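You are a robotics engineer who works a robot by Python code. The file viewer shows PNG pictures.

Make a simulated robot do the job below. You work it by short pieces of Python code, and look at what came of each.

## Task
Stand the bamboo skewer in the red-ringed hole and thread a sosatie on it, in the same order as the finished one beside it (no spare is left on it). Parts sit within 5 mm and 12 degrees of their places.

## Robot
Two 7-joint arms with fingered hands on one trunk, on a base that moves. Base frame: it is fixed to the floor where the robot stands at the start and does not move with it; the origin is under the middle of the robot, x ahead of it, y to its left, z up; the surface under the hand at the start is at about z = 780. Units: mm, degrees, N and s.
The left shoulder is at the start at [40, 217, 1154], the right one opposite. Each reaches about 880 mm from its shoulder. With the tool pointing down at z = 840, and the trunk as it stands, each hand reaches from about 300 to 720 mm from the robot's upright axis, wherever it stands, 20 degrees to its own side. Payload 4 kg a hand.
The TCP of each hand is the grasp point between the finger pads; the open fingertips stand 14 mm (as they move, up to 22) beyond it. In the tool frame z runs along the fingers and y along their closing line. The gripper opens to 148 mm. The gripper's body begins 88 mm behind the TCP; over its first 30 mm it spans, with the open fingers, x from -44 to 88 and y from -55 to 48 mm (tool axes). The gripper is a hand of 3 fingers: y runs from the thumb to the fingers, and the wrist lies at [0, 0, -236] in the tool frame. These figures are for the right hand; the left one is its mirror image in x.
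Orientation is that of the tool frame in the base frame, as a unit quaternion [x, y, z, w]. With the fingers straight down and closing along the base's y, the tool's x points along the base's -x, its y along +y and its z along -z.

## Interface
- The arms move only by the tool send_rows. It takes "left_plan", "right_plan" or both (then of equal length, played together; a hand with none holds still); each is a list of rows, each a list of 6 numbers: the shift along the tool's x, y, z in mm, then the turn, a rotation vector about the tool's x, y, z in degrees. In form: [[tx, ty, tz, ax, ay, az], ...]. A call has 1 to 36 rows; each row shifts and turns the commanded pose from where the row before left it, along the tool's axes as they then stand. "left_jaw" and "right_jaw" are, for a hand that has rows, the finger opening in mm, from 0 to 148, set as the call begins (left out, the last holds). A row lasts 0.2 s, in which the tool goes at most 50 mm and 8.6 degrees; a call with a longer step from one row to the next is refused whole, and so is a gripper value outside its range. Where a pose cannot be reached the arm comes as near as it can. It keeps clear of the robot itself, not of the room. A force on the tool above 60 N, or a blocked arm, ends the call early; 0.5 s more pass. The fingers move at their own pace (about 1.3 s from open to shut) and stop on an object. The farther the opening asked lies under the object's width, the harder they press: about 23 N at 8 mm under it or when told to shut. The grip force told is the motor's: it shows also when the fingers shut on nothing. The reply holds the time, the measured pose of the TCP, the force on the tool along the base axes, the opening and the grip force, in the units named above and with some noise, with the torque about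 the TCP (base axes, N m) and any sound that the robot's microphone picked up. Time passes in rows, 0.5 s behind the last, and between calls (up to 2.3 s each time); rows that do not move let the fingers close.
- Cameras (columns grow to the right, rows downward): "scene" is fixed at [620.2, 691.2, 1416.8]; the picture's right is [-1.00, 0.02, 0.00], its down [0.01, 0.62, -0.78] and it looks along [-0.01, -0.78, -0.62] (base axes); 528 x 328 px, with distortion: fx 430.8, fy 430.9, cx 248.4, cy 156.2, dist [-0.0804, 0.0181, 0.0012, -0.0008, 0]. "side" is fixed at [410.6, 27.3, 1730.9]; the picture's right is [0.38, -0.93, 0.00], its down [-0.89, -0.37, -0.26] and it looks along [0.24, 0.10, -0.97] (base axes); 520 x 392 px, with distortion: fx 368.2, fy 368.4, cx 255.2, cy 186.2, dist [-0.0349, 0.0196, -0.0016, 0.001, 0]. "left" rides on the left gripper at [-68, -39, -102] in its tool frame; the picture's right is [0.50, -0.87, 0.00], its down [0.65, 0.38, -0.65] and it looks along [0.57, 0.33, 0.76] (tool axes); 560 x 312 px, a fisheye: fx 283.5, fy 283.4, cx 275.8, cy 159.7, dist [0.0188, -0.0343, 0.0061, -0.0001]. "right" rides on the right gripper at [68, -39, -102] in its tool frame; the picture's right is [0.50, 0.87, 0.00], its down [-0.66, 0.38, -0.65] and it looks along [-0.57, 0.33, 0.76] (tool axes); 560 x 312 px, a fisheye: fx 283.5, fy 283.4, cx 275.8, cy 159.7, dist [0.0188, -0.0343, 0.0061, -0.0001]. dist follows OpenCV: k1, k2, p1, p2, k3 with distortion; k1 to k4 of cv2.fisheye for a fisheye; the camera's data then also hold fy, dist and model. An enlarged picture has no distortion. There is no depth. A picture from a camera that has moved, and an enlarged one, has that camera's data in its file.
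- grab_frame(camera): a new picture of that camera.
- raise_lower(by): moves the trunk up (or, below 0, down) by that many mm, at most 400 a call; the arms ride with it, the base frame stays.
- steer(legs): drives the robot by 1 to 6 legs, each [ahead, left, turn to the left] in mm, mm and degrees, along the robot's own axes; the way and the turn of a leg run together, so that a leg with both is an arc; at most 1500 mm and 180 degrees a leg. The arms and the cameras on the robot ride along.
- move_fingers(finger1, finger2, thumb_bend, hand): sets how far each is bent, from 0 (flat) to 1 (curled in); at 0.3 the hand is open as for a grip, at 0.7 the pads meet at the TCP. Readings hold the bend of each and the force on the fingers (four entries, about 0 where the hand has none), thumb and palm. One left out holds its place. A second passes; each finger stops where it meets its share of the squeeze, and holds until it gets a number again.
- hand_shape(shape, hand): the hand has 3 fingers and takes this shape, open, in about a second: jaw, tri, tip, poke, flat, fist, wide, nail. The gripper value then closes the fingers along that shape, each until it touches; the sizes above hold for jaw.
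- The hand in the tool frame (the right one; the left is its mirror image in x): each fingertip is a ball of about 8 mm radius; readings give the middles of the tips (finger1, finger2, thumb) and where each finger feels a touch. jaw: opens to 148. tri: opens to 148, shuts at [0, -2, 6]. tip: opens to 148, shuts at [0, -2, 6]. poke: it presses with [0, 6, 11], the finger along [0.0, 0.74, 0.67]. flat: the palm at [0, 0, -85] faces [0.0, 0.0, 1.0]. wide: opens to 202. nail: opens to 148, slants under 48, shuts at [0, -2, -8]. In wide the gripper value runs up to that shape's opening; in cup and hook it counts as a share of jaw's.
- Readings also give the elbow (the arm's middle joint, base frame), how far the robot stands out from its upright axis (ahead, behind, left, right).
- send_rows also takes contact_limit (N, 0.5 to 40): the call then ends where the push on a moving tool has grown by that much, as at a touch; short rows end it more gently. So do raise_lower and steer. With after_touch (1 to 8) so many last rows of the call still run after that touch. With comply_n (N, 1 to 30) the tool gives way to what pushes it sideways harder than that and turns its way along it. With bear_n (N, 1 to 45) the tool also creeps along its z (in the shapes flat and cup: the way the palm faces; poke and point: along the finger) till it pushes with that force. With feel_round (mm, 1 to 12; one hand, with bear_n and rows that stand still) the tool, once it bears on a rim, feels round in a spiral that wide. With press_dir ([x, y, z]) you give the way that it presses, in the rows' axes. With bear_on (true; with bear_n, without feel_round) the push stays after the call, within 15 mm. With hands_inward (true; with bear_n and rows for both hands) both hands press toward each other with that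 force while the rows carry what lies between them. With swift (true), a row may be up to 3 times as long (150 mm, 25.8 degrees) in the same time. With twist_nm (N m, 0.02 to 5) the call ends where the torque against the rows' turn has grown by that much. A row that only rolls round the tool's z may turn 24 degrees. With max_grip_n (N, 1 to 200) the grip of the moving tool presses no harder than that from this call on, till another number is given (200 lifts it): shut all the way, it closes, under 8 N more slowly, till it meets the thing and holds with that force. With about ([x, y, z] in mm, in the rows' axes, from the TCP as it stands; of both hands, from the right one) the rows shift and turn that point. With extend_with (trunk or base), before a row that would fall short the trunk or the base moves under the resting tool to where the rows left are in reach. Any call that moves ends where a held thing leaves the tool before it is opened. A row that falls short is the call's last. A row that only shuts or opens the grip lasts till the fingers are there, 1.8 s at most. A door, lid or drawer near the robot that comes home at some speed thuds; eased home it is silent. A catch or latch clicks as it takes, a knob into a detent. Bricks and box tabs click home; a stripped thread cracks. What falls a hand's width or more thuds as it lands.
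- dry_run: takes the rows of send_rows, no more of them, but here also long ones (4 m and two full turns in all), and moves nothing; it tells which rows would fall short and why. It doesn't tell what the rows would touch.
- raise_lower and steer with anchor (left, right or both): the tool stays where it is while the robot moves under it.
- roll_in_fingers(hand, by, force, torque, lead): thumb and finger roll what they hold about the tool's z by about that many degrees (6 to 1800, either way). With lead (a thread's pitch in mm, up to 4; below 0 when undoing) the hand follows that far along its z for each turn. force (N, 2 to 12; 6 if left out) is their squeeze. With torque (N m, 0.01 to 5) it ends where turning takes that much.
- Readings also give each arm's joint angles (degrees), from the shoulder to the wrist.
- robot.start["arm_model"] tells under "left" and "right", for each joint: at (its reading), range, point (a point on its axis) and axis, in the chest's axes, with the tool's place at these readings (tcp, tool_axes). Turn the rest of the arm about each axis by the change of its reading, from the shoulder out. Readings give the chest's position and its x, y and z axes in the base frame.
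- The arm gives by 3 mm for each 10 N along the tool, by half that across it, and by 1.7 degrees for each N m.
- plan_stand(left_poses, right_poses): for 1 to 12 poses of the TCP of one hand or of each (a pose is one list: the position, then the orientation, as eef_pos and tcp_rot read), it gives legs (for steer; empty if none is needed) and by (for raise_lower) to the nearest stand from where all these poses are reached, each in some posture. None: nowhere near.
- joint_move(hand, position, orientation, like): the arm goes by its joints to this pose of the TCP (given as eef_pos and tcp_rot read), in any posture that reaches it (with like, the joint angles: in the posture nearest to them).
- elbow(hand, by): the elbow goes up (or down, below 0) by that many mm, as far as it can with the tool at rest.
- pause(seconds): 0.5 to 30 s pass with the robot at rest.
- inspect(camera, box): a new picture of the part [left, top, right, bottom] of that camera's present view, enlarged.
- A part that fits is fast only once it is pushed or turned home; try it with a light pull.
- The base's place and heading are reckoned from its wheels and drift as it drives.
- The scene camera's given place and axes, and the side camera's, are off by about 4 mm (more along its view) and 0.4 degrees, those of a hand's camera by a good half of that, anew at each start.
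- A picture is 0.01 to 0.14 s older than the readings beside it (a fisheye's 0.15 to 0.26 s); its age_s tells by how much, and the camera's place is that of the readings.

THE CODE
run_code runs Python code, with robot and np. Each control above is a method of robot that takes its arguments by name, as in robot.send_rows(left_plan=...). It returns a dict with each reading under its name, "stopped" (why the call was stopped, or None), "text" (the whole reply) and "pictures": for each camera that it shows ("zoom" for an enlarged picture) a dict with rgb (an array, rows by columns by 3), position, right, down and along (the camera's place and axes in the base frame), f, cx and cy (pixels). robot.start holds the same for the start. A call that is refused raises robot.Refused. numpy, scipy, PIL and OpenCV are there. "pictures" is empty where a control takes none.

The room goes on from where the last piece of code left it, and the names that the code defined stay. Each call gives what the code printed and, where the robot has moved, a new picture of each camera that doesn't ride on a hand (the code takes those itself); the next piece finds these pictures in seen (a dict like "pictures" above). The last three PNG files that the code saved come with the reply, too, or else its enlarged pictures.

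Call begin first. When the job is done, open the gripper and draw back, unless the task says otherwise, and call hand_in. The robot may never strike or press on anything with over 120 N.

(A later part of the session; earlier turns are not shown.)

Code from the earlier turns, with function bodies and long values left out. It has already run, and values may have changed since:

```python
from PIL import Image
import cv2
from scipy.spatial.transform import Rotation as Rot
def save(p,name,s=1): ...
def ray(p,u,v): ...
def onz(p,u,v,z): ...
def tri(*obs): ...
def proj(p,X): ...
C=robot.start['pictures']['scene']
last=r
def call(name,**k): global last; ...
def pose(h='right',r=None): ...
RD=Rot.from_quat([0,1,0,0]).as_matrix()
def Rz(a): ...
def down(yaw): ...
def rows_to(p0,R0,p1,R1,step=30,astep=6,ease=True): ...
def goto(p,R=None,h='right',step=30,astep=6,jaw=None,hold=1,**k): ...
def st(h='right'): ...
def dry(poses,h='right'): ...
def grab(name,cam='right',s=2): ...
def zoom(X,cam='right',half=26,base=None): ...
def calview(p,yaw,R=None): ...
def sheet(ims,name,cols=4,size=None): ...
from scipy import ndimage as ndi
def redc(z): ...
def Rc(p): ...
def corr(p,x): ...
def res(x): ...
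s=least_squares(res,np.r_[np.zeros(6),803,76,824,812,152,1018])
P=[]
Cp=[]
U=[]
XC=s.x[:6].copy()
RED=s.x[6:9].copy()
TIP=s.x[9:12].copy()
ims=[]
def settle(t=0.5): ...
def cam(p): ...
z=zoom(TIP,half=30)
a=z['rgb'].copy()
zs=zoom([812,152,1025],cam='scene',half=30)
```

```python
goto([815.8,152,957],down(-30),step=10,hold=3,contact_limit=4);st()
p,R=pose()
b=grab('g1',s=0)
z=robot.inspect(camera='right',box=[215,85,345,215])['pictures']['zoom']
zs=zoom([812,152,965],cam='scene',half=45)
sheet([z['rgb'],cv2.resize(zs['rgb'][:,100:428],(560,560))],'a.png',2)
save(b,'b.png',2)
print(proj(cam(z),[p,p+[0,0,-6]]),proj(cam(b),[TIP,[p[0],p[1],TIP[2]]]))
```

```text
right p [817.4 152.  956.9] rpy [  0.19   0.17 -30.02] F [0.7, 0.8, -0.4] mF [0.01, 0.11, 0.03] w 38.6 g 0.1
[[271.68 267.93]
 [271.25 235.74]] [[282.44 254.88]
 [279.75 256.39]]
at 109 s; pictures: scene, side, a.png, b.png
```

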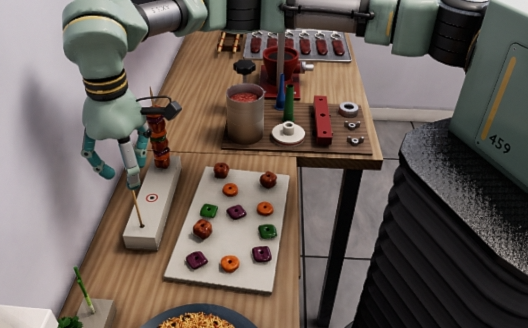

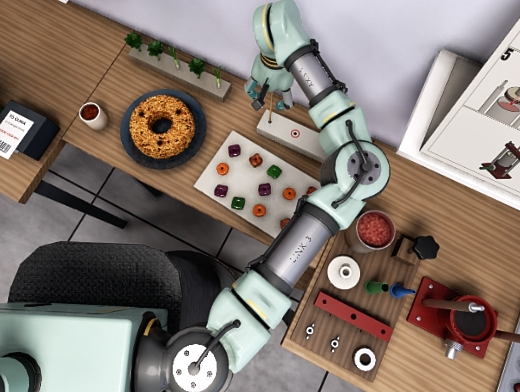

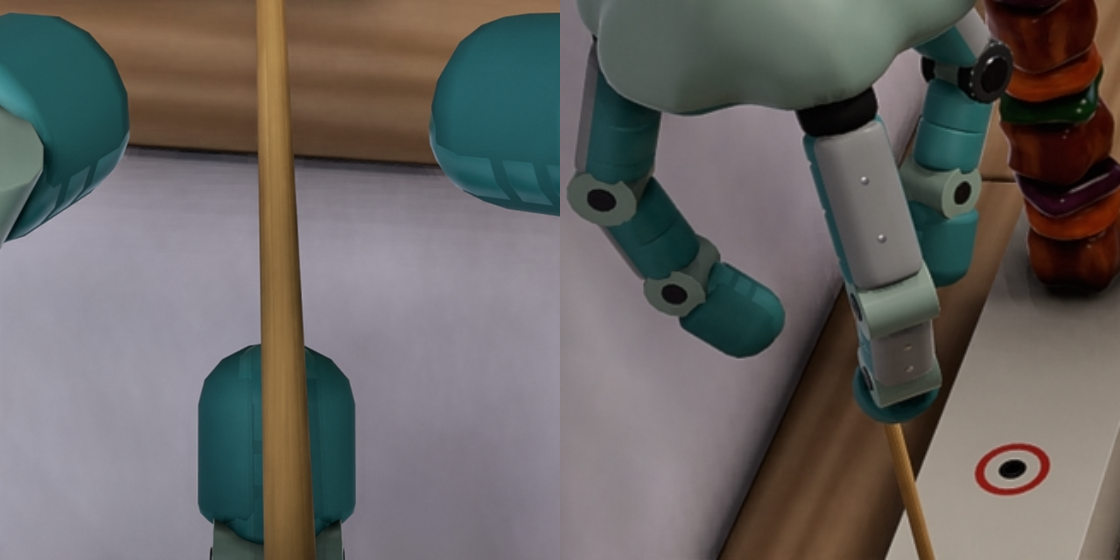

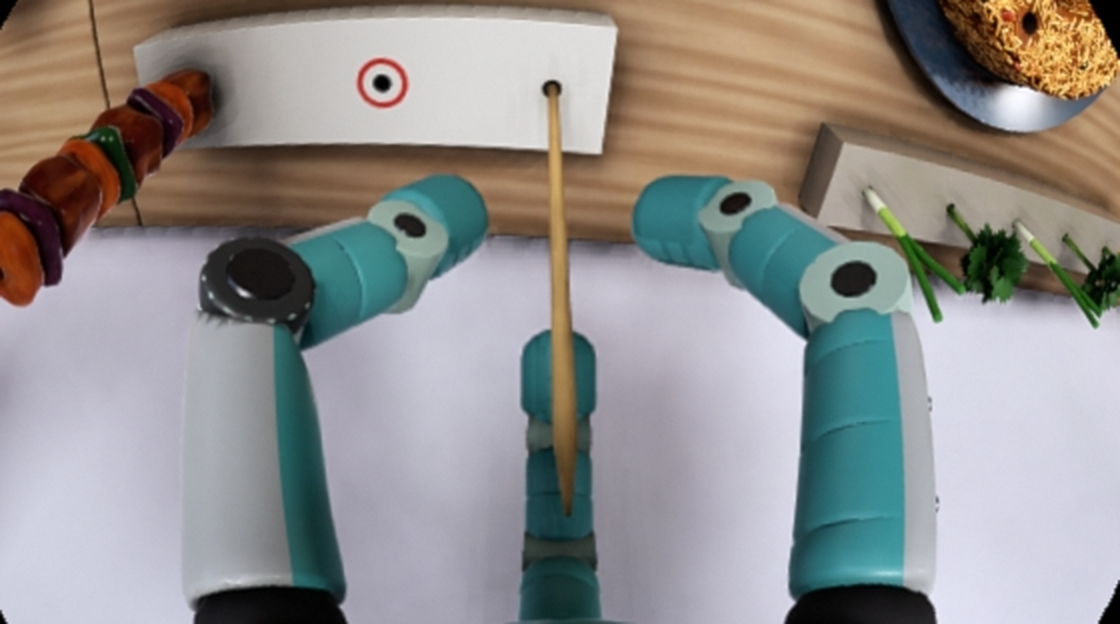

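```python
class T: pass
T.p,T.R=np.array([816.3,152,957.]),down(-30);T.n=2
def rows(rs,jaw=None,**k):
    kk=dict(right_plan=[[float(a) for a in x] for x in rs])
    if jaw is not None: kk['right_jaw']=jaw
    r=call('send_rows',**kk,**k)
    pm,Rm=pose()
    if r.get('stopped') or k.get('bear_n') or k.get('comply_n'):
        T.p,T.R,T.n=pm,Rm,1;return r
    mv=0
    for x in rs:
        x=np.array(x,float);T.p=T.p+T.R@x[:3];T.R=T.R@Rot.from_rotvec(x[3:],degrees=True).as_matrix();mv+=np.abs(x).sum()
    if np.linalg.norm(pm-T.p)>4: print('  pose off by',pm-T.p)
    if mv>15 and np.linalg.norm(r['right_force'])<3:
        T.n=min(T.n+1,8);K=1/T.n
        T.p=T.p+K*(pm-T.p);T.R=T.R@Rot.from_rotvec(K*Rot.from_matrix(T.R.T@Rm).as_rotvec()).as_matrix()
    return r
def go(p,yaw=None,step=30,astep=6,hold=2,R=None,**k):
    R1=R if R is not None else (T.R if yaw is None else down(yaw))
    rs=rows_to(T.p,T.R,p,R1,step,astep)+[[0]*6]*hold
    while rs:
        r=rows(rs[:36],**k);rs=rs[36:]
        if r.get('stopped'): break
    return r
def rel(d,**k): return go(T.p+np.array(d,float),**k)
def fs(): print('  tips',last['right_fingertips'],'ff',last['right_finger forces'],{k:v for k,v in last.items() if 'touch' in k and 'right' in k})
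rows([[0]*6]*3,jaw=16);st();fs()
rows([[0]*6]*8,jaw=0,max_grip_n=12);st();fs()
z=robot.inspect(camera='right',box=[215,85,345,215])['pictures']['zoom']
zs=zoom([812,152,965],cam='scene',half=45)
sheet([z['rgb'],cv2.resize(zs['rgb'][:,100:428],(560,560))],'a.png',2)
b=grab('g2')
```

```text
right p [817.4 152.  957. ] rpy [  0.19   0.17 -30.02] F [-0.6, -0.1, 0.5] mF [-0.05, -0.03, -0.22] w 16.2 g 0.0
  tips [[13.6, 6.9, 5.8], [-13.0, 7.8, 5.5], [-0.7, -16.3, 6.3]] ff [0.0, 0.0, 0.0, 0.0, 0.0, 0.1] {}
right p [817.4 152.  957. ] rpy [  0.19   0.17 -30.02] F [-0.4, -0.9, -0.1] mF [-0.05, -0.06, 0.35] w 0.6 g 8.7
  tips [[6.3, 4.3, 6.5], [-7.0, 3.3, 6.5], [0.3, -7.7, 5.0]] ff [7.9, 7.7, 0.0, 0.0, 7.5, 0.0] {'right_touch': [[0.8, 1.3, 6.7], [-2.1, 0.8, 4.7], [0.4, -3.4, 5.4]]}
at 113 s; pictures: scene, side, a.png, g2.png
```

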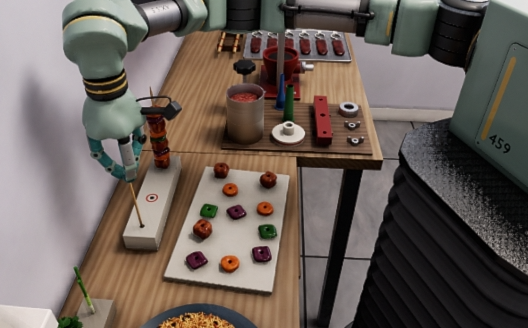

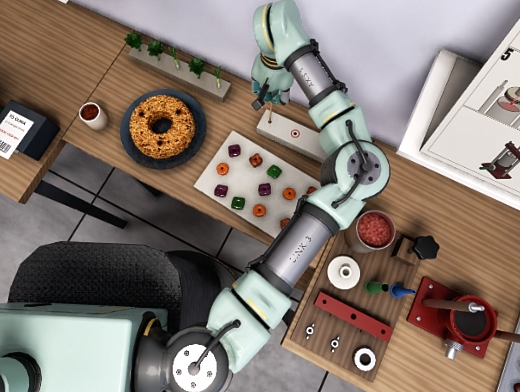

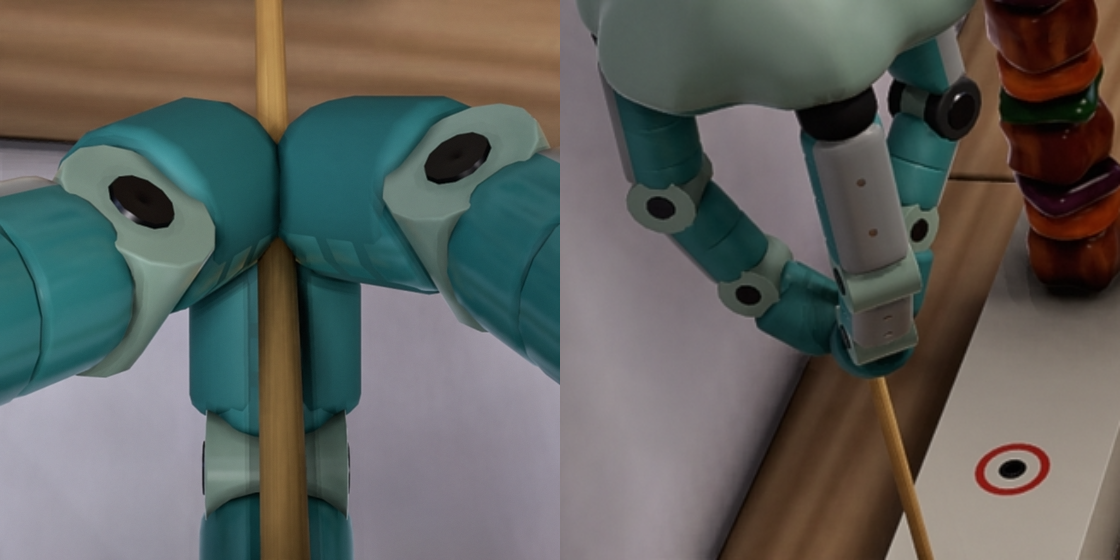

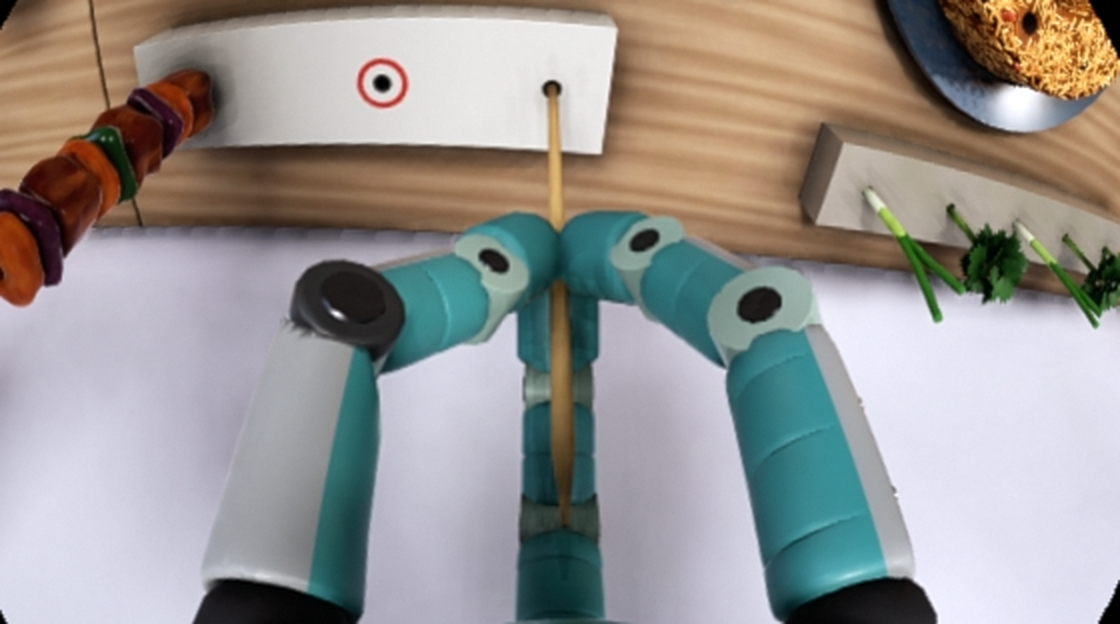

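```python
P_grip=T.p.copy()
def look(Xh,Xs,hh=26,hs=28,name='a.png'):
    z=zoom(Xh,half=hh);zs=zoom(Xs,cam='scene',half=hs)
    im=np.zeros((656,560+1056,3),np.uint8)
    im[:560,:560]=z['rgb'];im[:,560:]=cv2.resize(zs['rgb'],(1056,656),interpolation=cv2.INTER_CUBIC)
    Image.fromarray(im[:,:1400]).save(name);return z,zs
rel([0,0,20],step=3,contact_limit=5);st();fs()
rel([0,0,25],step=3,contact_limit=5);st();fs()
z,zs=look([815,151,825],[810,150,834])
b=grab('g3')
```

```text
right p [816.1 153.5 977.3] rpy [  0.19   0.17 -30.02] F [0.7, 0.0, -0.4] mF [0.01, -0.04, 0.24] w 0.7 g 9.1
  tips [[6.9, 3.0, 5.9], [-7.0, 3.3, 6.5], [-0.2, -8.1, 4.9]] ff [8.0, 7.4, 0.1, 0.0, 8.4, 0.0] {'right_touch': [[2.4, 1.0, 6.2], [-1.9, 0.6, 5.2], [0.4, -3.1, 5.6]]}
right p [ 816.1  152.9 1002.5] rpy [  0.19   0.17 -30.02] F [0.6, -0.5, -0.7] mF [0.0, -0.15, -0.37] w 0.7 g 8.4
  tips [[5.6, 3.4, 5.5], [-7.0, 3.3, 6.5], [-0.2, -8.1, 4.9]] ff [7.9, 7.4, 0.0, 0.0, 8.2, 0.0] {'right_touch': [[1.7, 1.7, 6.0], [-2.3, -0.2, 5.7], [0.2, -2.5, 6.4]]}
at 119 s; pictures: scene, side, a.png, g3.png
```

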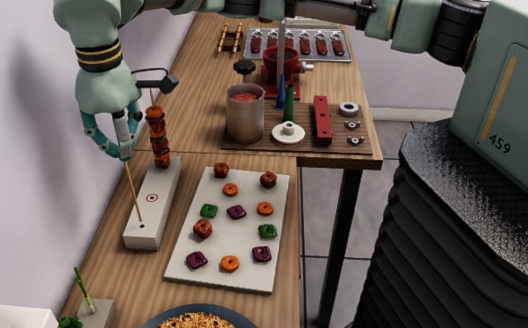

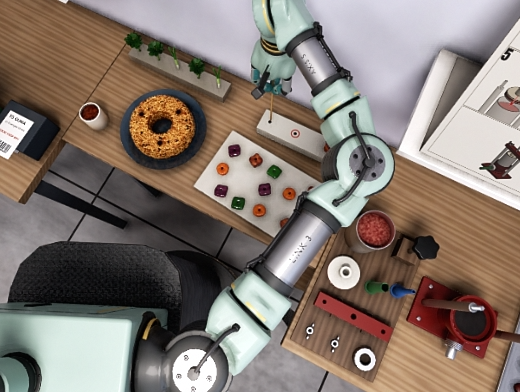

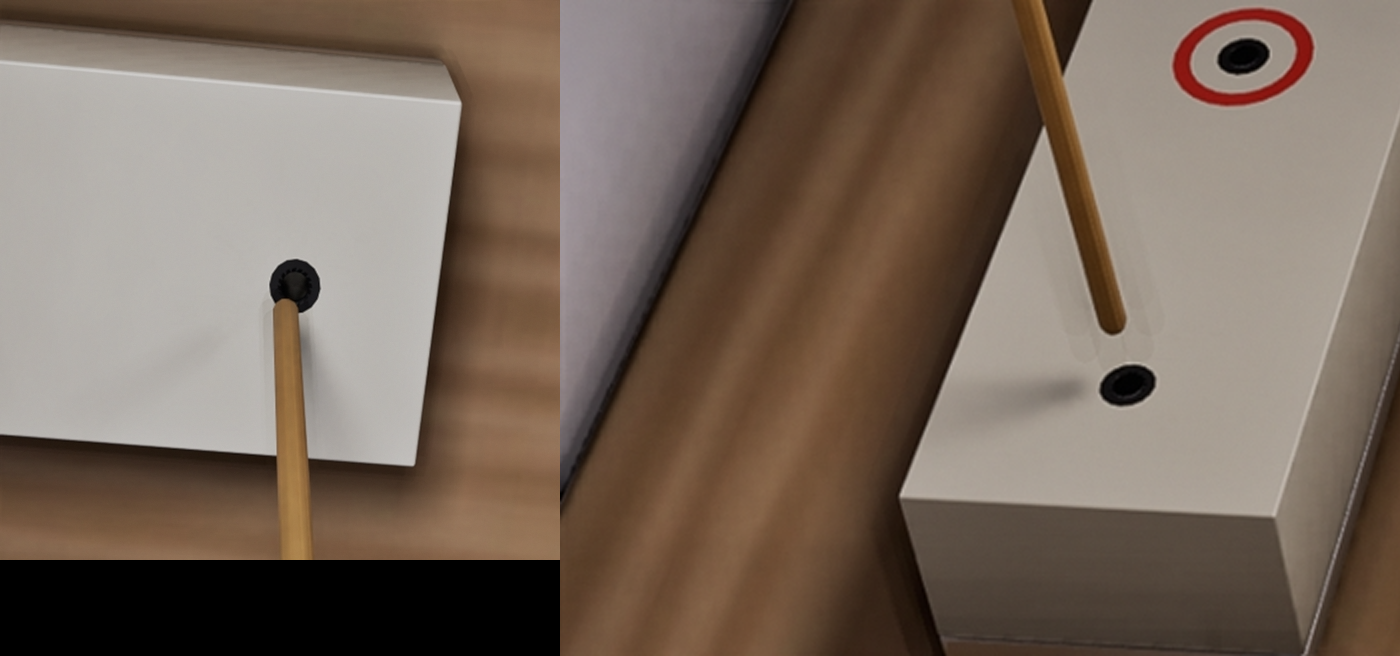

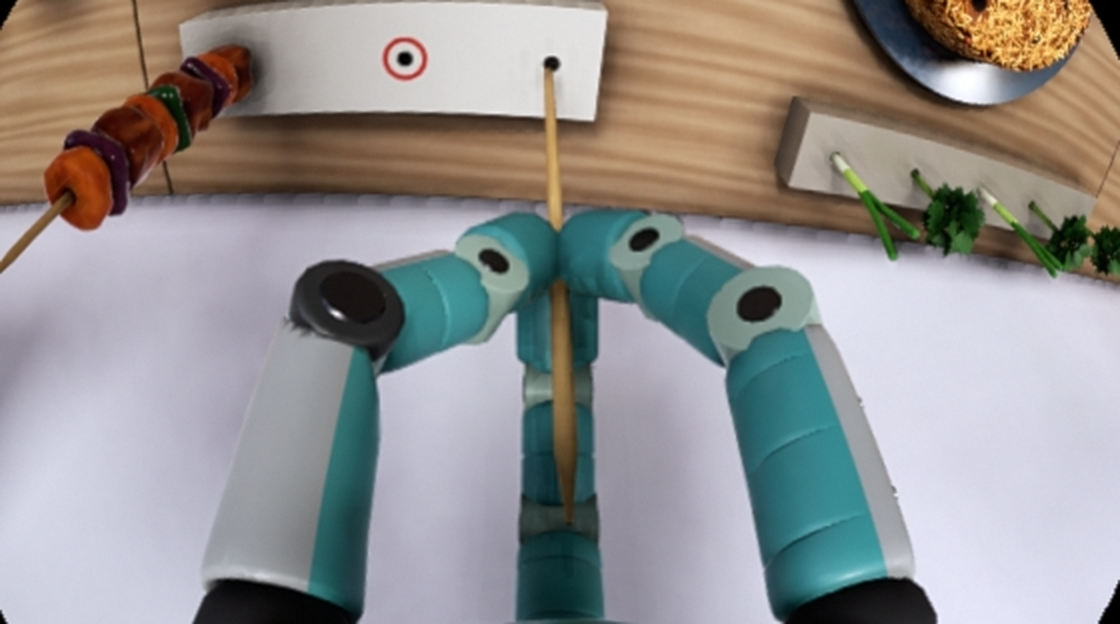

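```python
def anchor(p,uv,X):
    q=dict(p);o,d=ray(p,*uv);v=X-o;q['position']=np.array(p['position'])+(v-d*(v@d));return q
H=onz(cam(z),294.5,286,RED[2]);print('plain hole',H)
za=anchor(cam(z),(294.5,286),H);sa=anchor(zs,((1127.5-560)/2-.25,385/2-.25),H)
print('end',tri((za,285.5,311),(sa,(1112.5-560)/2-.25,322/2-.25)))
rel([RED[0]-H[0],RED[1]-H[1]+1,0],step=8,contact_limit=4);settle();st();fs()
z,zs=look(RED+[0,0,5],[803,76,832],hh=26,hs=27)
print(redc(z),redc(zs))
```

```text
plain hole [813.57 150.37 817.42]
end (array([814.09, 148.82, 830.46]), [0.11, 0.11])
right p [ 811.3   79.7 1001.8] rpy [  0.33   0.09 -30.02] F [0.3, 0.1, -0.1] mF [0.31, -0.14, -0.15] w 0.7 g 8.7
  tips [[5.6, 3.4, 5.5], [-7.0, 3.3, 6.5], [-0.2, -8.1, 4.9]] ff [7.8, 7.4, 0.0, 0.0, 8.3, 0.1] {'right_touch': [[1.6, 0.9, 6.4], [-2.0, -0.6, 5.6], [0.1, -2.9, 5.9]]}
None (np.float64(279.8704663212435), np.float64(185.4740932642487))
at 123 s; pictures: scene, side, a.png
```

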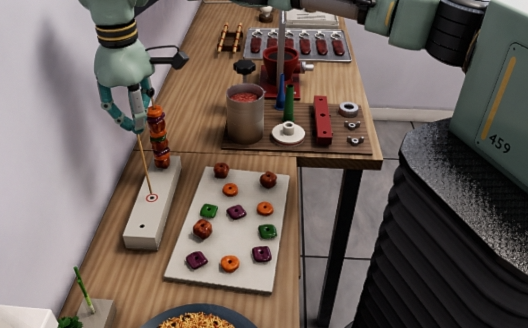

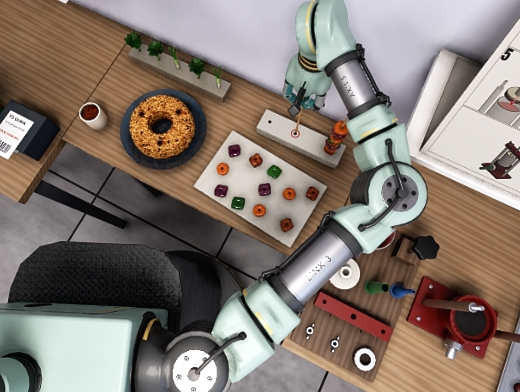

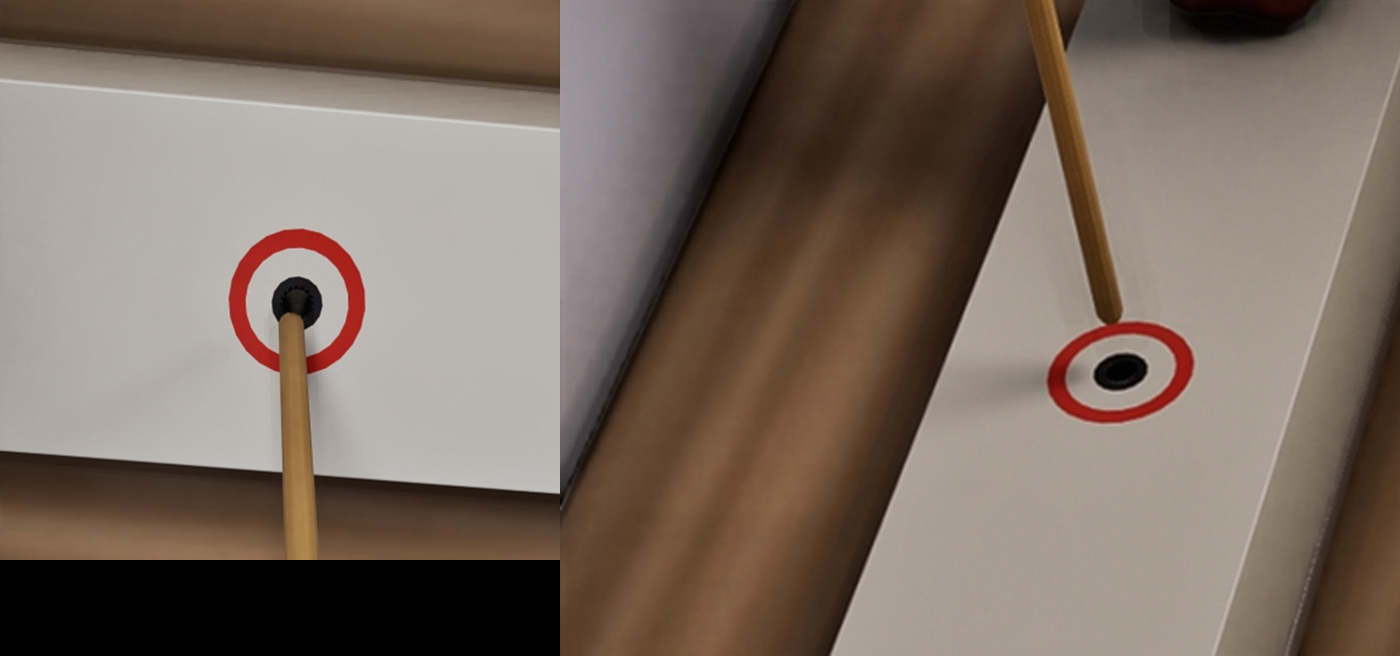

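```python
def skline(z,v0,v1,ug,wid=30):
    # centre line of the tan skewer between rows v0..v1, near the guess line ug=(u at v0,u at v1)
    im=z['rgb'].astype(float);pts=[]
    for v in range(v0,v1):
        u0=int(ug[0]+(ug[1]-ug[0])*(v-v0)/(v1-v0));a=max(0,u0-wid);seg=im[v,a:u0+wid]
        sat=(seg[:,0]-seg[:,2])/(seg[:,0]+1);gr=seg[:,1]/(seg[:,0]+1)
        m=(sat>0.3)&(gr>0.45)
        if 4<m.sum()<1.6*wid and not m[0] and not m[-1] and np.ptp(np.nonzero(m)[0])<m.sum()+1: pts.append((v,a+np.nonzero(m)[0].mean(),m.sum()))
    pts=np.array(pts);c=np.polyfit(pts[:,0],pts[:,1],1)
    return c,len(pts),np.std(np.polyval(c,pts[:,0])-pts[:,1]),pts[:,2].mean()
def plane(p,c,v0,v1):
    o,d0=ray(p,np.polyval(c,v0),v0);_,d1=ray(p,np.polyval(c,v1),v1);n=np.cross(d0,d1);return o,n/np.linalg.norm(n)
def line_at(pl,zz):
    A=np.array([n[:2] for o,n in pl]);b=np.array([n@o-n[2]*zz for o,n in pl]);return np.linalg.lstsq(A,b,rcond=None)[0]
za=anchor(cam(z),(296.7,301.3),RED);sa=anchor(zs,(280,185.4),RED)
c1=skline(z,325,465,(291,297));c2=skline(zs,60,150,(255,272),wid=14);print(c1,c2)
pl=[plane(za,c1[0],325,465),plane(sa,c2[0],60,150)]
for zz in [817.4,829,996,1058]: print(zz,line_at(pl,zz)-RED[:2])
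print(tri((za,291.5,324),(sa,(1109-560)/2-.25,312/2-.25)),RED,T.p)
print(onz(cam(z),296.7,301.3,RED[2]))
```

```text
(array([  0.05, 276.18]), 117, np.float64(0.3780584318094213), np.float64(27.923076923076923)) (array([  0.23, 238.83]), 90, np.float64(0.19612596731986956), np.float64(14.4))
817.4 [-0.06 -1.21]
829 [ 0.18 -1.03]
996 [3.52 1.62]
1058 [4.77 2.6 ]
(array([807.74,  74.86, 830.05]), [0.04, 0.04]) [807.52  75.76 817.42] [ 810.36   79.15 1002.1 ]
[807.9   75.17 817.42]
at 123 s; pictures: none, as the robot has not moved
```

```python
ax=np.array([3.34,2.65,167.]);ax/=np.linalg.norm(ax)
Q=Rot.from_rotvec(np.cross(ax,[0,0,1])).as_matrix()
E=T.p-ax*172
go(E+np.array([-0.2,0.95,-7])+Q@(T.p-E),R=Q@T.R,step=2,astep=0.4,hold=3);settle();st()
z,zs=look(RED+[0,0,5],[803,76,832],hh=26,hs=27)
def ringfit(z):
    im=z['rgb'].astype(float)
    red=(im[...,0]>1.8*im[...,1])&(im[...,0]>1.8*im[...,2])&(im[...,0]>70)&(im[...,1]<1.35*im[...,2]+6)
    lab,n=ndi.label(red);H_,W_=red.shape
    cs=[(np.sum(lab==i),i) for i in range(1,n+1) if np.hypot(*(np.mean(np.nonzero(lab==i),1)-[H_/2,W_/2]))<H_/4]
    y,x=np.nonzero(lab==max(cs)[1]);h=cv2.convexHull(np.c_[x,y].astype(np.float32))
    return cv2.fitEllipse(h)[0]
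u1=ringfit(z);u2=ringfit(zs);print(u1,u2)
za=anchor(cam(z),u1,RED);sa=anchor(zs,u2,RED)
c1=skline(z,325,465,(295,297));c2=skline(zs,60,160,(254,274),wid=16);print(c1,c2)
pl=[plane(za,c1[0],325,465),plane(sa,c2[0],60,150)]
for zz in [817.4,822,990]: print(zz,line_at(pl,zz)-RED[:2])
```

```text
right p [805.5  80.5 997. ] rpy [  1.42  -0.45 -29.8 ] F [-0.8, 0.5, -0.1] mF [-0.06, -0.46, 0.32] w 1.7 g 8.7
(304.0872497558594, 290.27197265625) (279.76922607421875, 185.76422119140625)
(array([  0.09, 274.97]), 53, np.float64(0.38503345171638026), np.float64(28.60377358490566)) (array([  0.21, 245.64]), 98, np.float64(0.21621331677696637), np.float64(14.295918367346939))
817.4 [-1.49 -0.76]
822 [-1.47 -0.63]
990 [-0.67  4.19]
at 126 s; pictures: scene, side, a.png
```

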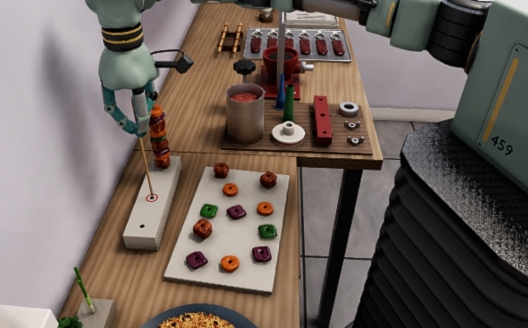

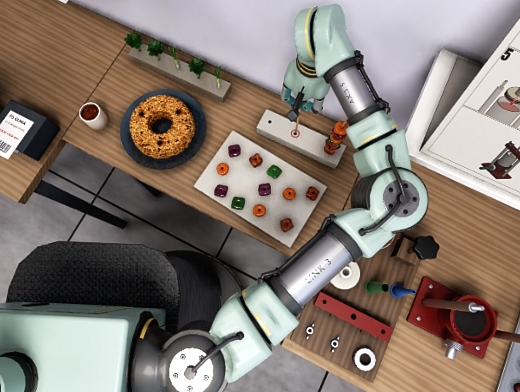

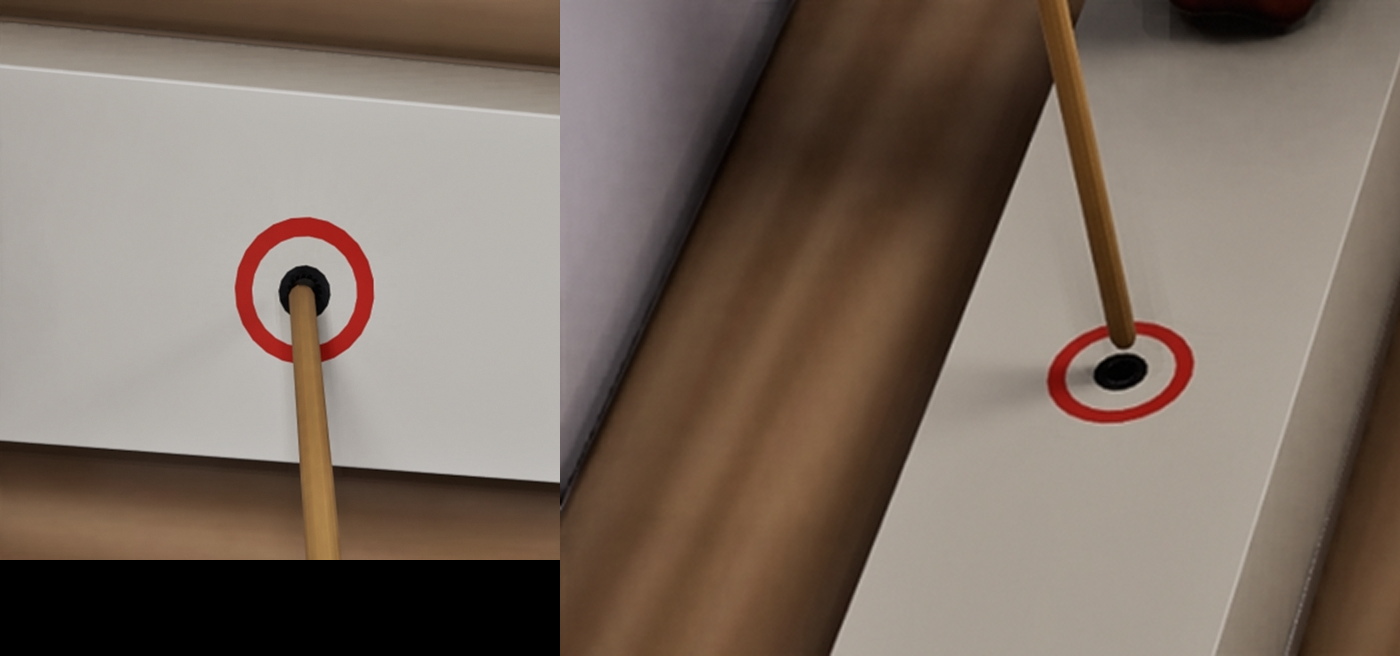

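```python
print(T.p,Rot.from_matrix(T.R@RD.T).as_euler('xyz',degrees=True))
settle(1.5);st();fs();print(last['right_joint angles'],last['chest position'],last['chest axes'])
b=grab('g4')
print(onz(cam(z),*u1,RED[2]))
z,zs=look(RED+[0,0,5],[803,76,832],hh=26,hs=27)
```

```text
[806.72  77.38 995.16] [  1.48  -0.44 -30.01]
right p [805.5  80.5 996.9] rpy [  1.54  -0.42 -29.8 ] F [0.0, 0.4, -0.2] mF [0.07, -0.01, -0.2] w 1.0 g 8.3
  tips [[6.8, 4.1, 7.1], [-6.6, 4.2, 4.5], [-0.2, -8.3, 6.4]] ff [7.5, 6.7, 0.1, 0.1, 7.9, 0.0] {'right_touch': [[1.1, 0.2, 5.6], [-2.0, 0.9, 4.8], [0.1, -1.7, 5.7]]}
[93.6, 53.5, -82.1, 82.8, -132.0, 123.0, 126.8] [168.7, 253.3, 1161.2] [[0.939, 0.344, -0.0042], [-0.344, 0.939, -0.004], [0.0026, 0.0052, 1.0]]
[806.42  76.32 817.42]
at 127 s; pictures: scene, side, g4.png, a.png
```

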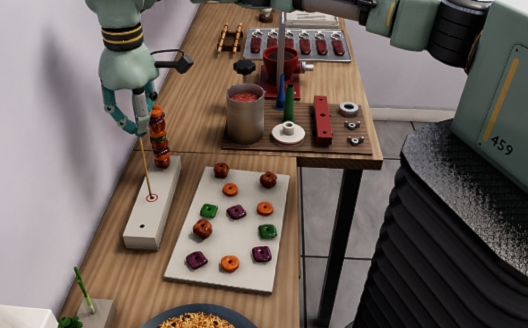

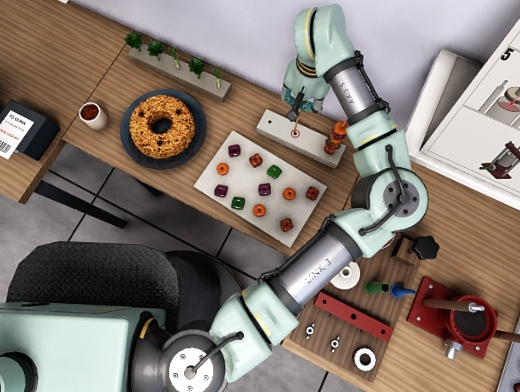

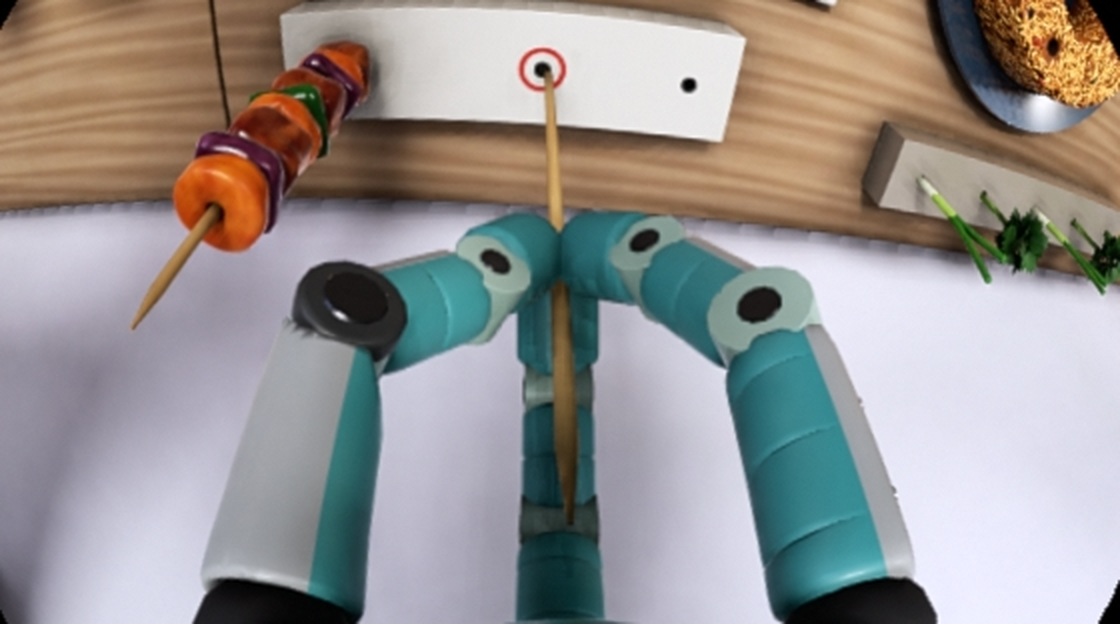

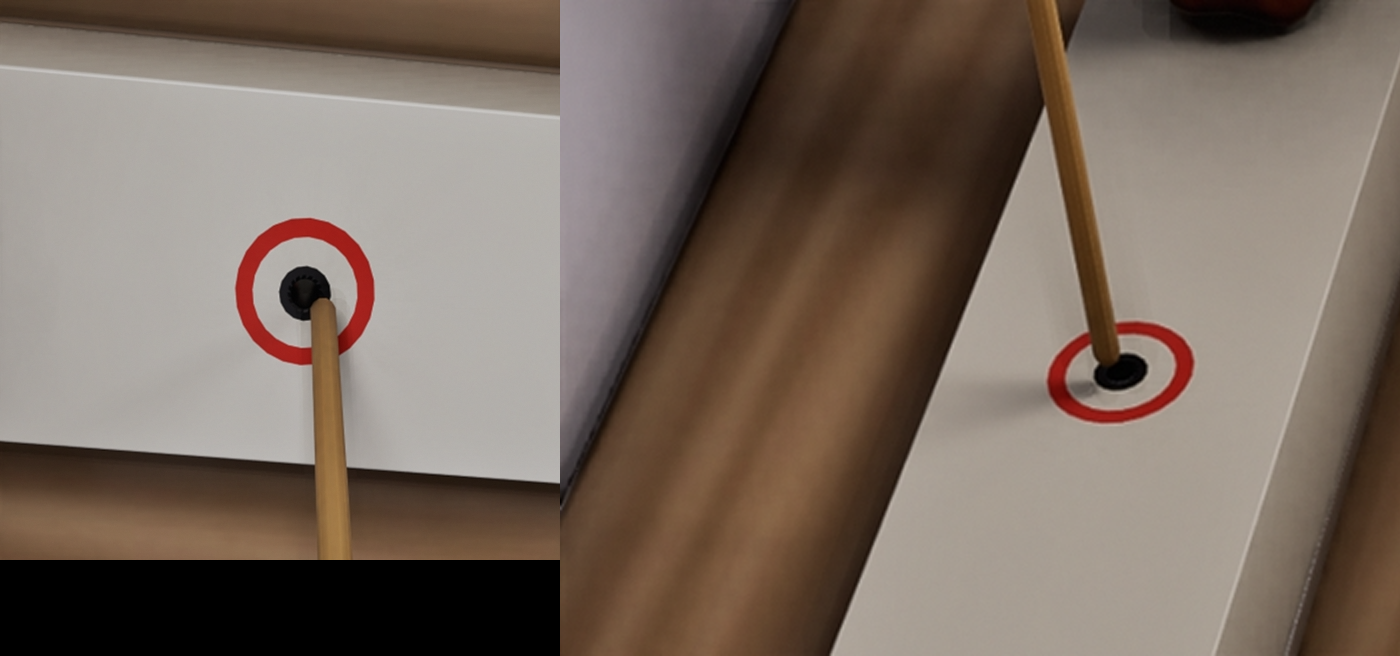

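```python
def skfit(z,v0,v1,uc,wid):
    im=z['rgb'].astype(float);pts=[]
    for v in range(v0,v1):
        a=max(0,int(uc(v))-wid);seg=im[v,a:a+2*wid]
        m=((seg[:,0]-seg[:,2])/(seg[:,0]+1)>0.33)&(seg[:,1]/(seg[:,0]+1)>0.45)
        lab,n=ndi.label(m)
        for i in range(1,n+1):
            ii=np.nonzero(lab==i)[0]
            if 8<len(ii)<40 and ii[0]>0 and ii[-1]<len(m)-1: pts.append((v,a+ii.mean()))
    pts=np.array(pts)
    for it in range(4):
        c=np.polyfit(pts[:,0],pts[:,1],1);e=np.abs(np.polyval(c,pts[:,0])-pts[:,1]);pts=pts[e<max(1,2*e.std())]
    return np.polyfit(pts[:,0],pts[:,1],1),len(pts)
def skmeas(zend=822,show=False):
    z=zoom(RED+[0,0,5],half=26);zs=zoom([803,76,832],cam='scene',half=27,base=C)
    u1=ringfit(z);u2=(279.9,185.5)
    za=anchor(cam(z),u1,RED);sa=anchor(zs,u2,RED)
    v0=int(u1[1]+30);v1=int(u1[1]+160)
    c1=skfit(z,v0,v1,lambda v:u1[0],70);c2=skfit(zs,70,150,lambda v:245+.21*v,28)
    pl=[plane(za,c1[0],v0,v1),plane(sa,c2[0],70,150)]
    e=line_at(pl,zend)-RED[:2];t=line_at(pl,zend+168)-RED[:2]
    if show: sheet([z['rgb'],cv2.resize(zs['rgb'][:,100:428],(560,560))],'a.png',2)
    print('end',e,'top',t,c1[1],c2[1],'tips',last['right_fingertips'],last['right_grasp_force'])
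    return e,t
skmeas()
for i in range(8):
    settle(0.7);skmeas(show=True)
```

```text
end [0.78 3.1 ] top [-0.48  3.87] 126 80 tips [[6.8, 4.1, 7.1], [-6.6, 4.2, 4.5], [-0.2, -8.3, 6.4]] 8.3
end [0.52 3.07] top [-0.47  3.86] 127 80 tips [[6.8, 4.1, 7.1], [-8.4, 4.1, 4.9], [0.1, -6.8, 6.5]] 8.6
end [-2.06  3.24] top [-0.02  4.04] 127 80 tips [[6.8, 4.1, 7.1], [-8.4, 4.1, 4.9], [0.1, -6.8, 6.5]] 7.9
end [-1.88  3.23] top [-0.12  4.05] 128 80 tips [[6.8, 4.1, 7.1], [-8.4, 4.1, 4.9], [0.1, -6.8, 6.5]] 8.5
end [-1.89  3.24] top [-0.1   4.03] 128 80 tips [[6.8, 4.1, 7.1], [-8.4, 4.1, 4.9], [0.1, -6.8, 6.5]] 7.7
end [-2.1   3.23] top [-0.09  4.06] 128 80 tips [[6.8, 4.1, 7.1], [-7.4, 4.3, 6.2], [0.2, -6.6, 5.5]] 8.2
end [-3.23  0.28] top [-0.01  4.47] 127 80 tips [[6.8, 4.1, 7.1], [-7.4, 4.3, 6.2], [0.2, -6.6, 5.5]] 8.8
end [-3.09  0.41] top [0.06 4.47] 127 80 tips [[6.8, 4.1, 7.1], [-7.4, 4.3, 6.2], [0.2, -6.6, 5.5]] 8.4
end [-3.17  0.6 ] top [0.12 4.41] 127 80 tips [[6.8, 4.1, 7.1], [-7.4, 4.3, 6.2], [0.2, -6.6, 5.5]] 9.2
at 133 s; pictures: scene, side, a.png
```

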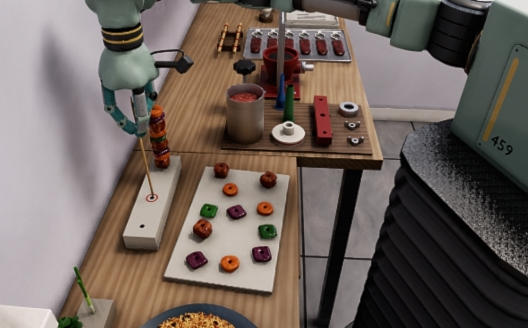

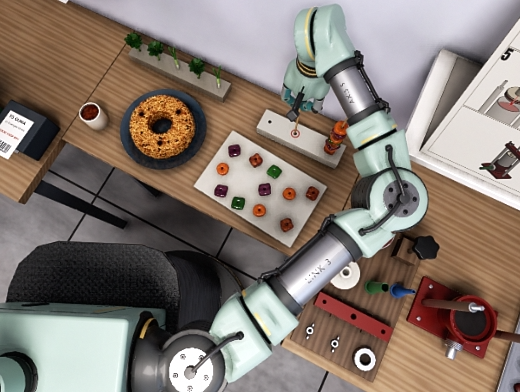

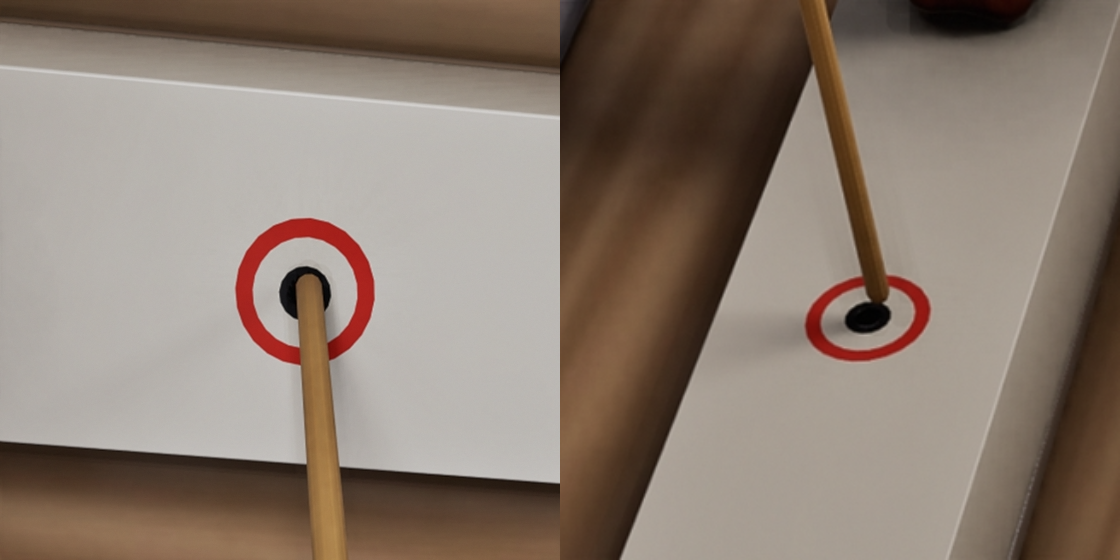

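```python
def nudge(d,**k):
    return rows([np.r_[T.R.T@np.array(d,float),0,0,0]],**k)
e,t=skmeas()
ok=False
for i in range(10):
    if np.linalg.norm(e)<0.8: ok=True;break
    nudge([-e[0],-e[1],-2 if i==0 else 0]);st()
    e,t=skmeas()
if ok:
    r=rows([np.r_[T.R.T@np.array([0,0,-2.]),0,0,0]]*4,contact_limit=2);st()
    e,t=skmeas(817.4)
z,zs=look(RED+[0,0,5],[803,76,832],hh=26,hs=27)
```

```text
end [-3.17  0.6 ] top [0.09 4.42] 127 80 tips [[6.8, 4.1, 7.1], [-7.4, 4.3, 6.2], [0.2, -6.6, 5.5]] 9.2
right p [808.8  78.3 996.5] rpy [  1.42  -0.45 -29.8 ] F [0.2, -0.8, -0.2] mF None w 0.8 g 8.8
end [-1.3   0.49] top [1.65 4.15] 126 80 tips [[6.8, 4.1, 7.1], [-7.4, 4.3, 6.2], [0.2, -6.6, 5.5]] 8.8
  pose off by [-1.38  2.71  2.74]
right p [809.8  79.  995.9] rpy [  1.42  -0.45 -29.8 ] F [0.2, -0.2, -0.5] mF None w 0.8 g 8.3
end [ 0.37 -0.82] top [3.15 3.03] 129 80 tips [[6.8, 4.1, 7.1], [-7.4, 4.3, 6.2], [0.2, -6.6, 5.5]] 8.3
right p [809.8  79.  995.8] rpy [  1.57  -0.53 -29.8 ] F [-0.9, 0.1, -0.2] mF None w 0.7 g 8.4
end [ 0.86 -1.18] top [3.51 2.63] 129 80 tips [[6.8, 4.1, 7.1], [-7.4, 4.3, 6.2], [0.2, -6.6, 5.5]] 8.4
right p [808.7  79.6 995.1] rpy [  1.57  -0.53 -29.8 ] F [-0.6, 0.8, -0.1] mF None w 1.8 g 8.6
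end [ 1.99 -2.34] top [2.63 2.54] 129 80 tips [[6.8, 4.1, 7.1], [-7.0, 4.1, 5.2], [0.6, -7.4, 5.6]] 8.6
right p [806.1  81.5 994.7] rpy [  1.62  -0.75 -29.81] F [-0.1, -0.4, -0.3] mF None w 1.8 g 8.4
end [ 0.48 -1.71] top [0.91 3.1 ] 128 80 tips [[6.8, 4.1, 7.1], [-7.0, 4.1, 5.2], [0.6, -7.4, 5.6]] 8.4
right p [805.5  80.7 994.2] rpy [  1.59  -0.64 -29.92] F [0.3, -0.6, -0.1] mF None w 0.3 g 8.1
end [1.05 1.78] top [-0.42  4.2 ] 127 80 tips [[6.8, 4.1, 7.1], [-6.7, 3.9, 6.1], [0.6, -7.4, 5.6]] 8.1
right p [805.   81.5 993.4] rpy [  1.45  -0.56 -29.8 ] F [-0.2, -0.1, -0.2] mF None w 0.8 g 9.0
end [-0.24  2.89] top [-0.42  5.55] 128 80 tips [[6.8, 4.1, 7.1], [-6.7, 3.9, 6.1], [-0.1, -7.2, 5.1]] 9.0
right p [805.2  81.1 993.7] rpy [  1.31  -0.48 -29.55] F [-0.4, 0.0, -0.8] mF None w 0.8 g 8.5
end [-0.79  1.86] top [-0.56  4.97] 126 80 tips [[6.8, 4.1, 7.1], [-6.7, 3.9, 6.1], [-0.1, -7.2, 5.1]] 8.5
  pose off by [-0.57  5.3   0.94]
right p [806.9  81.1 994.1] rpy [  1.23  -0.62 -29.55] F [-0.8, -0.2, -1.2] mF None w 1.0 g 8.3
end [0.37 0.63] top [0.24 3.5 ] 127 80 tips [[6.8, 4.1, 7.1], [-6.7, 3.9, 6.1], [-0.1, -7.2, 5.1]] 8.3
STOPPED: stopped in row 4 (right hand): the force on the tool changed by as much as was asked; the commanded pose now lies on the row's line, as far along as the tool got
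right p [805.8  79.1 990.7] rpy [  1.46  -1.04 -29.45] F [0.4, -0.4, 1.2] mF None w 1.9 g 9.4
end [1.21 0.23] top [-0.59  2.88] 127 80 tips [[6.1, 3.7, 4.5], [-6.7, 3.9, 6.1], [-0.1, -7.2, 5.1]] 9.4
at 139 s; pictures: scene, side, a.png
```

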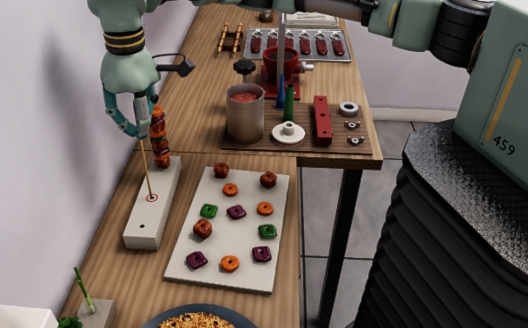

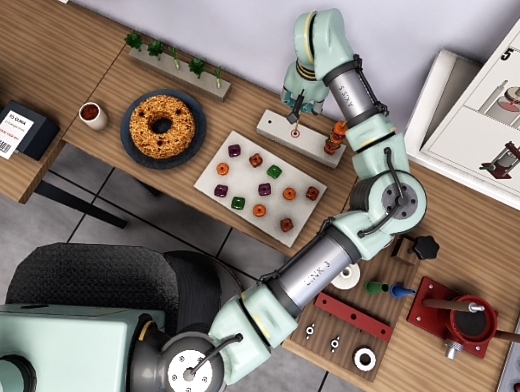

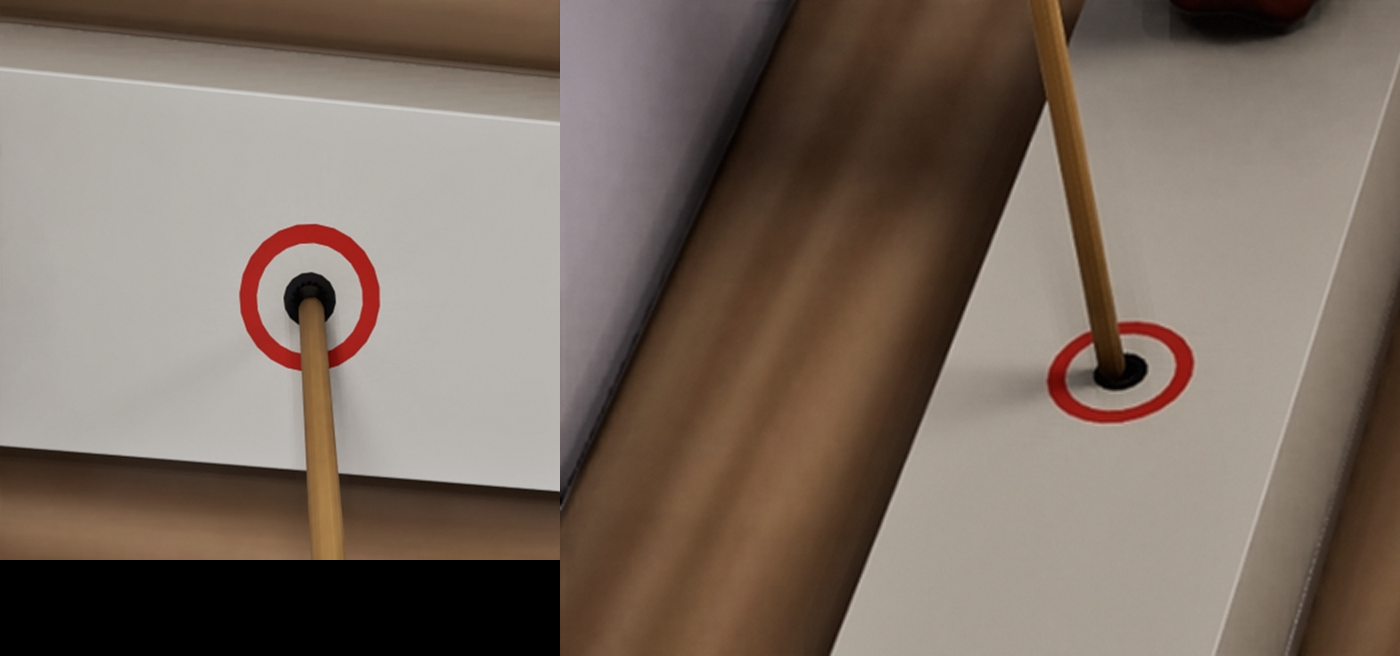

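```python
nudge([-1.5,-1,0.3]);rows([[0]*6]*2);st()
e,t=skmeas(817.4)
if np.linalg.norm(e)<1.0:
    r=rows([np.r_[T.R.T@np.array([0,0,-1.5]),0,0,0]]*5,contact_limit=3);st()
    e,t=skmeas(817.4)
z,zs=look(RED+[0,0,5],[803,76,832],hh=26,hs=27)
```

```text
right p [804.   79.  992.3] rpy [  1.76  -0.84 -29.56] F [0.1, -1.6, 0.4] mF [-0.17, -0.1, -0.35] w 1.6 g 8.8
end [-3.1   2.22] top [-1.43  4.93] 127 80 tips [[6.7, 4.0, 5.8], [-6.7, 3.9, 6.1], [-0.1, -7.2, 5.1]] 8.8
at 141 s; pictures: scene, side, a.png
```

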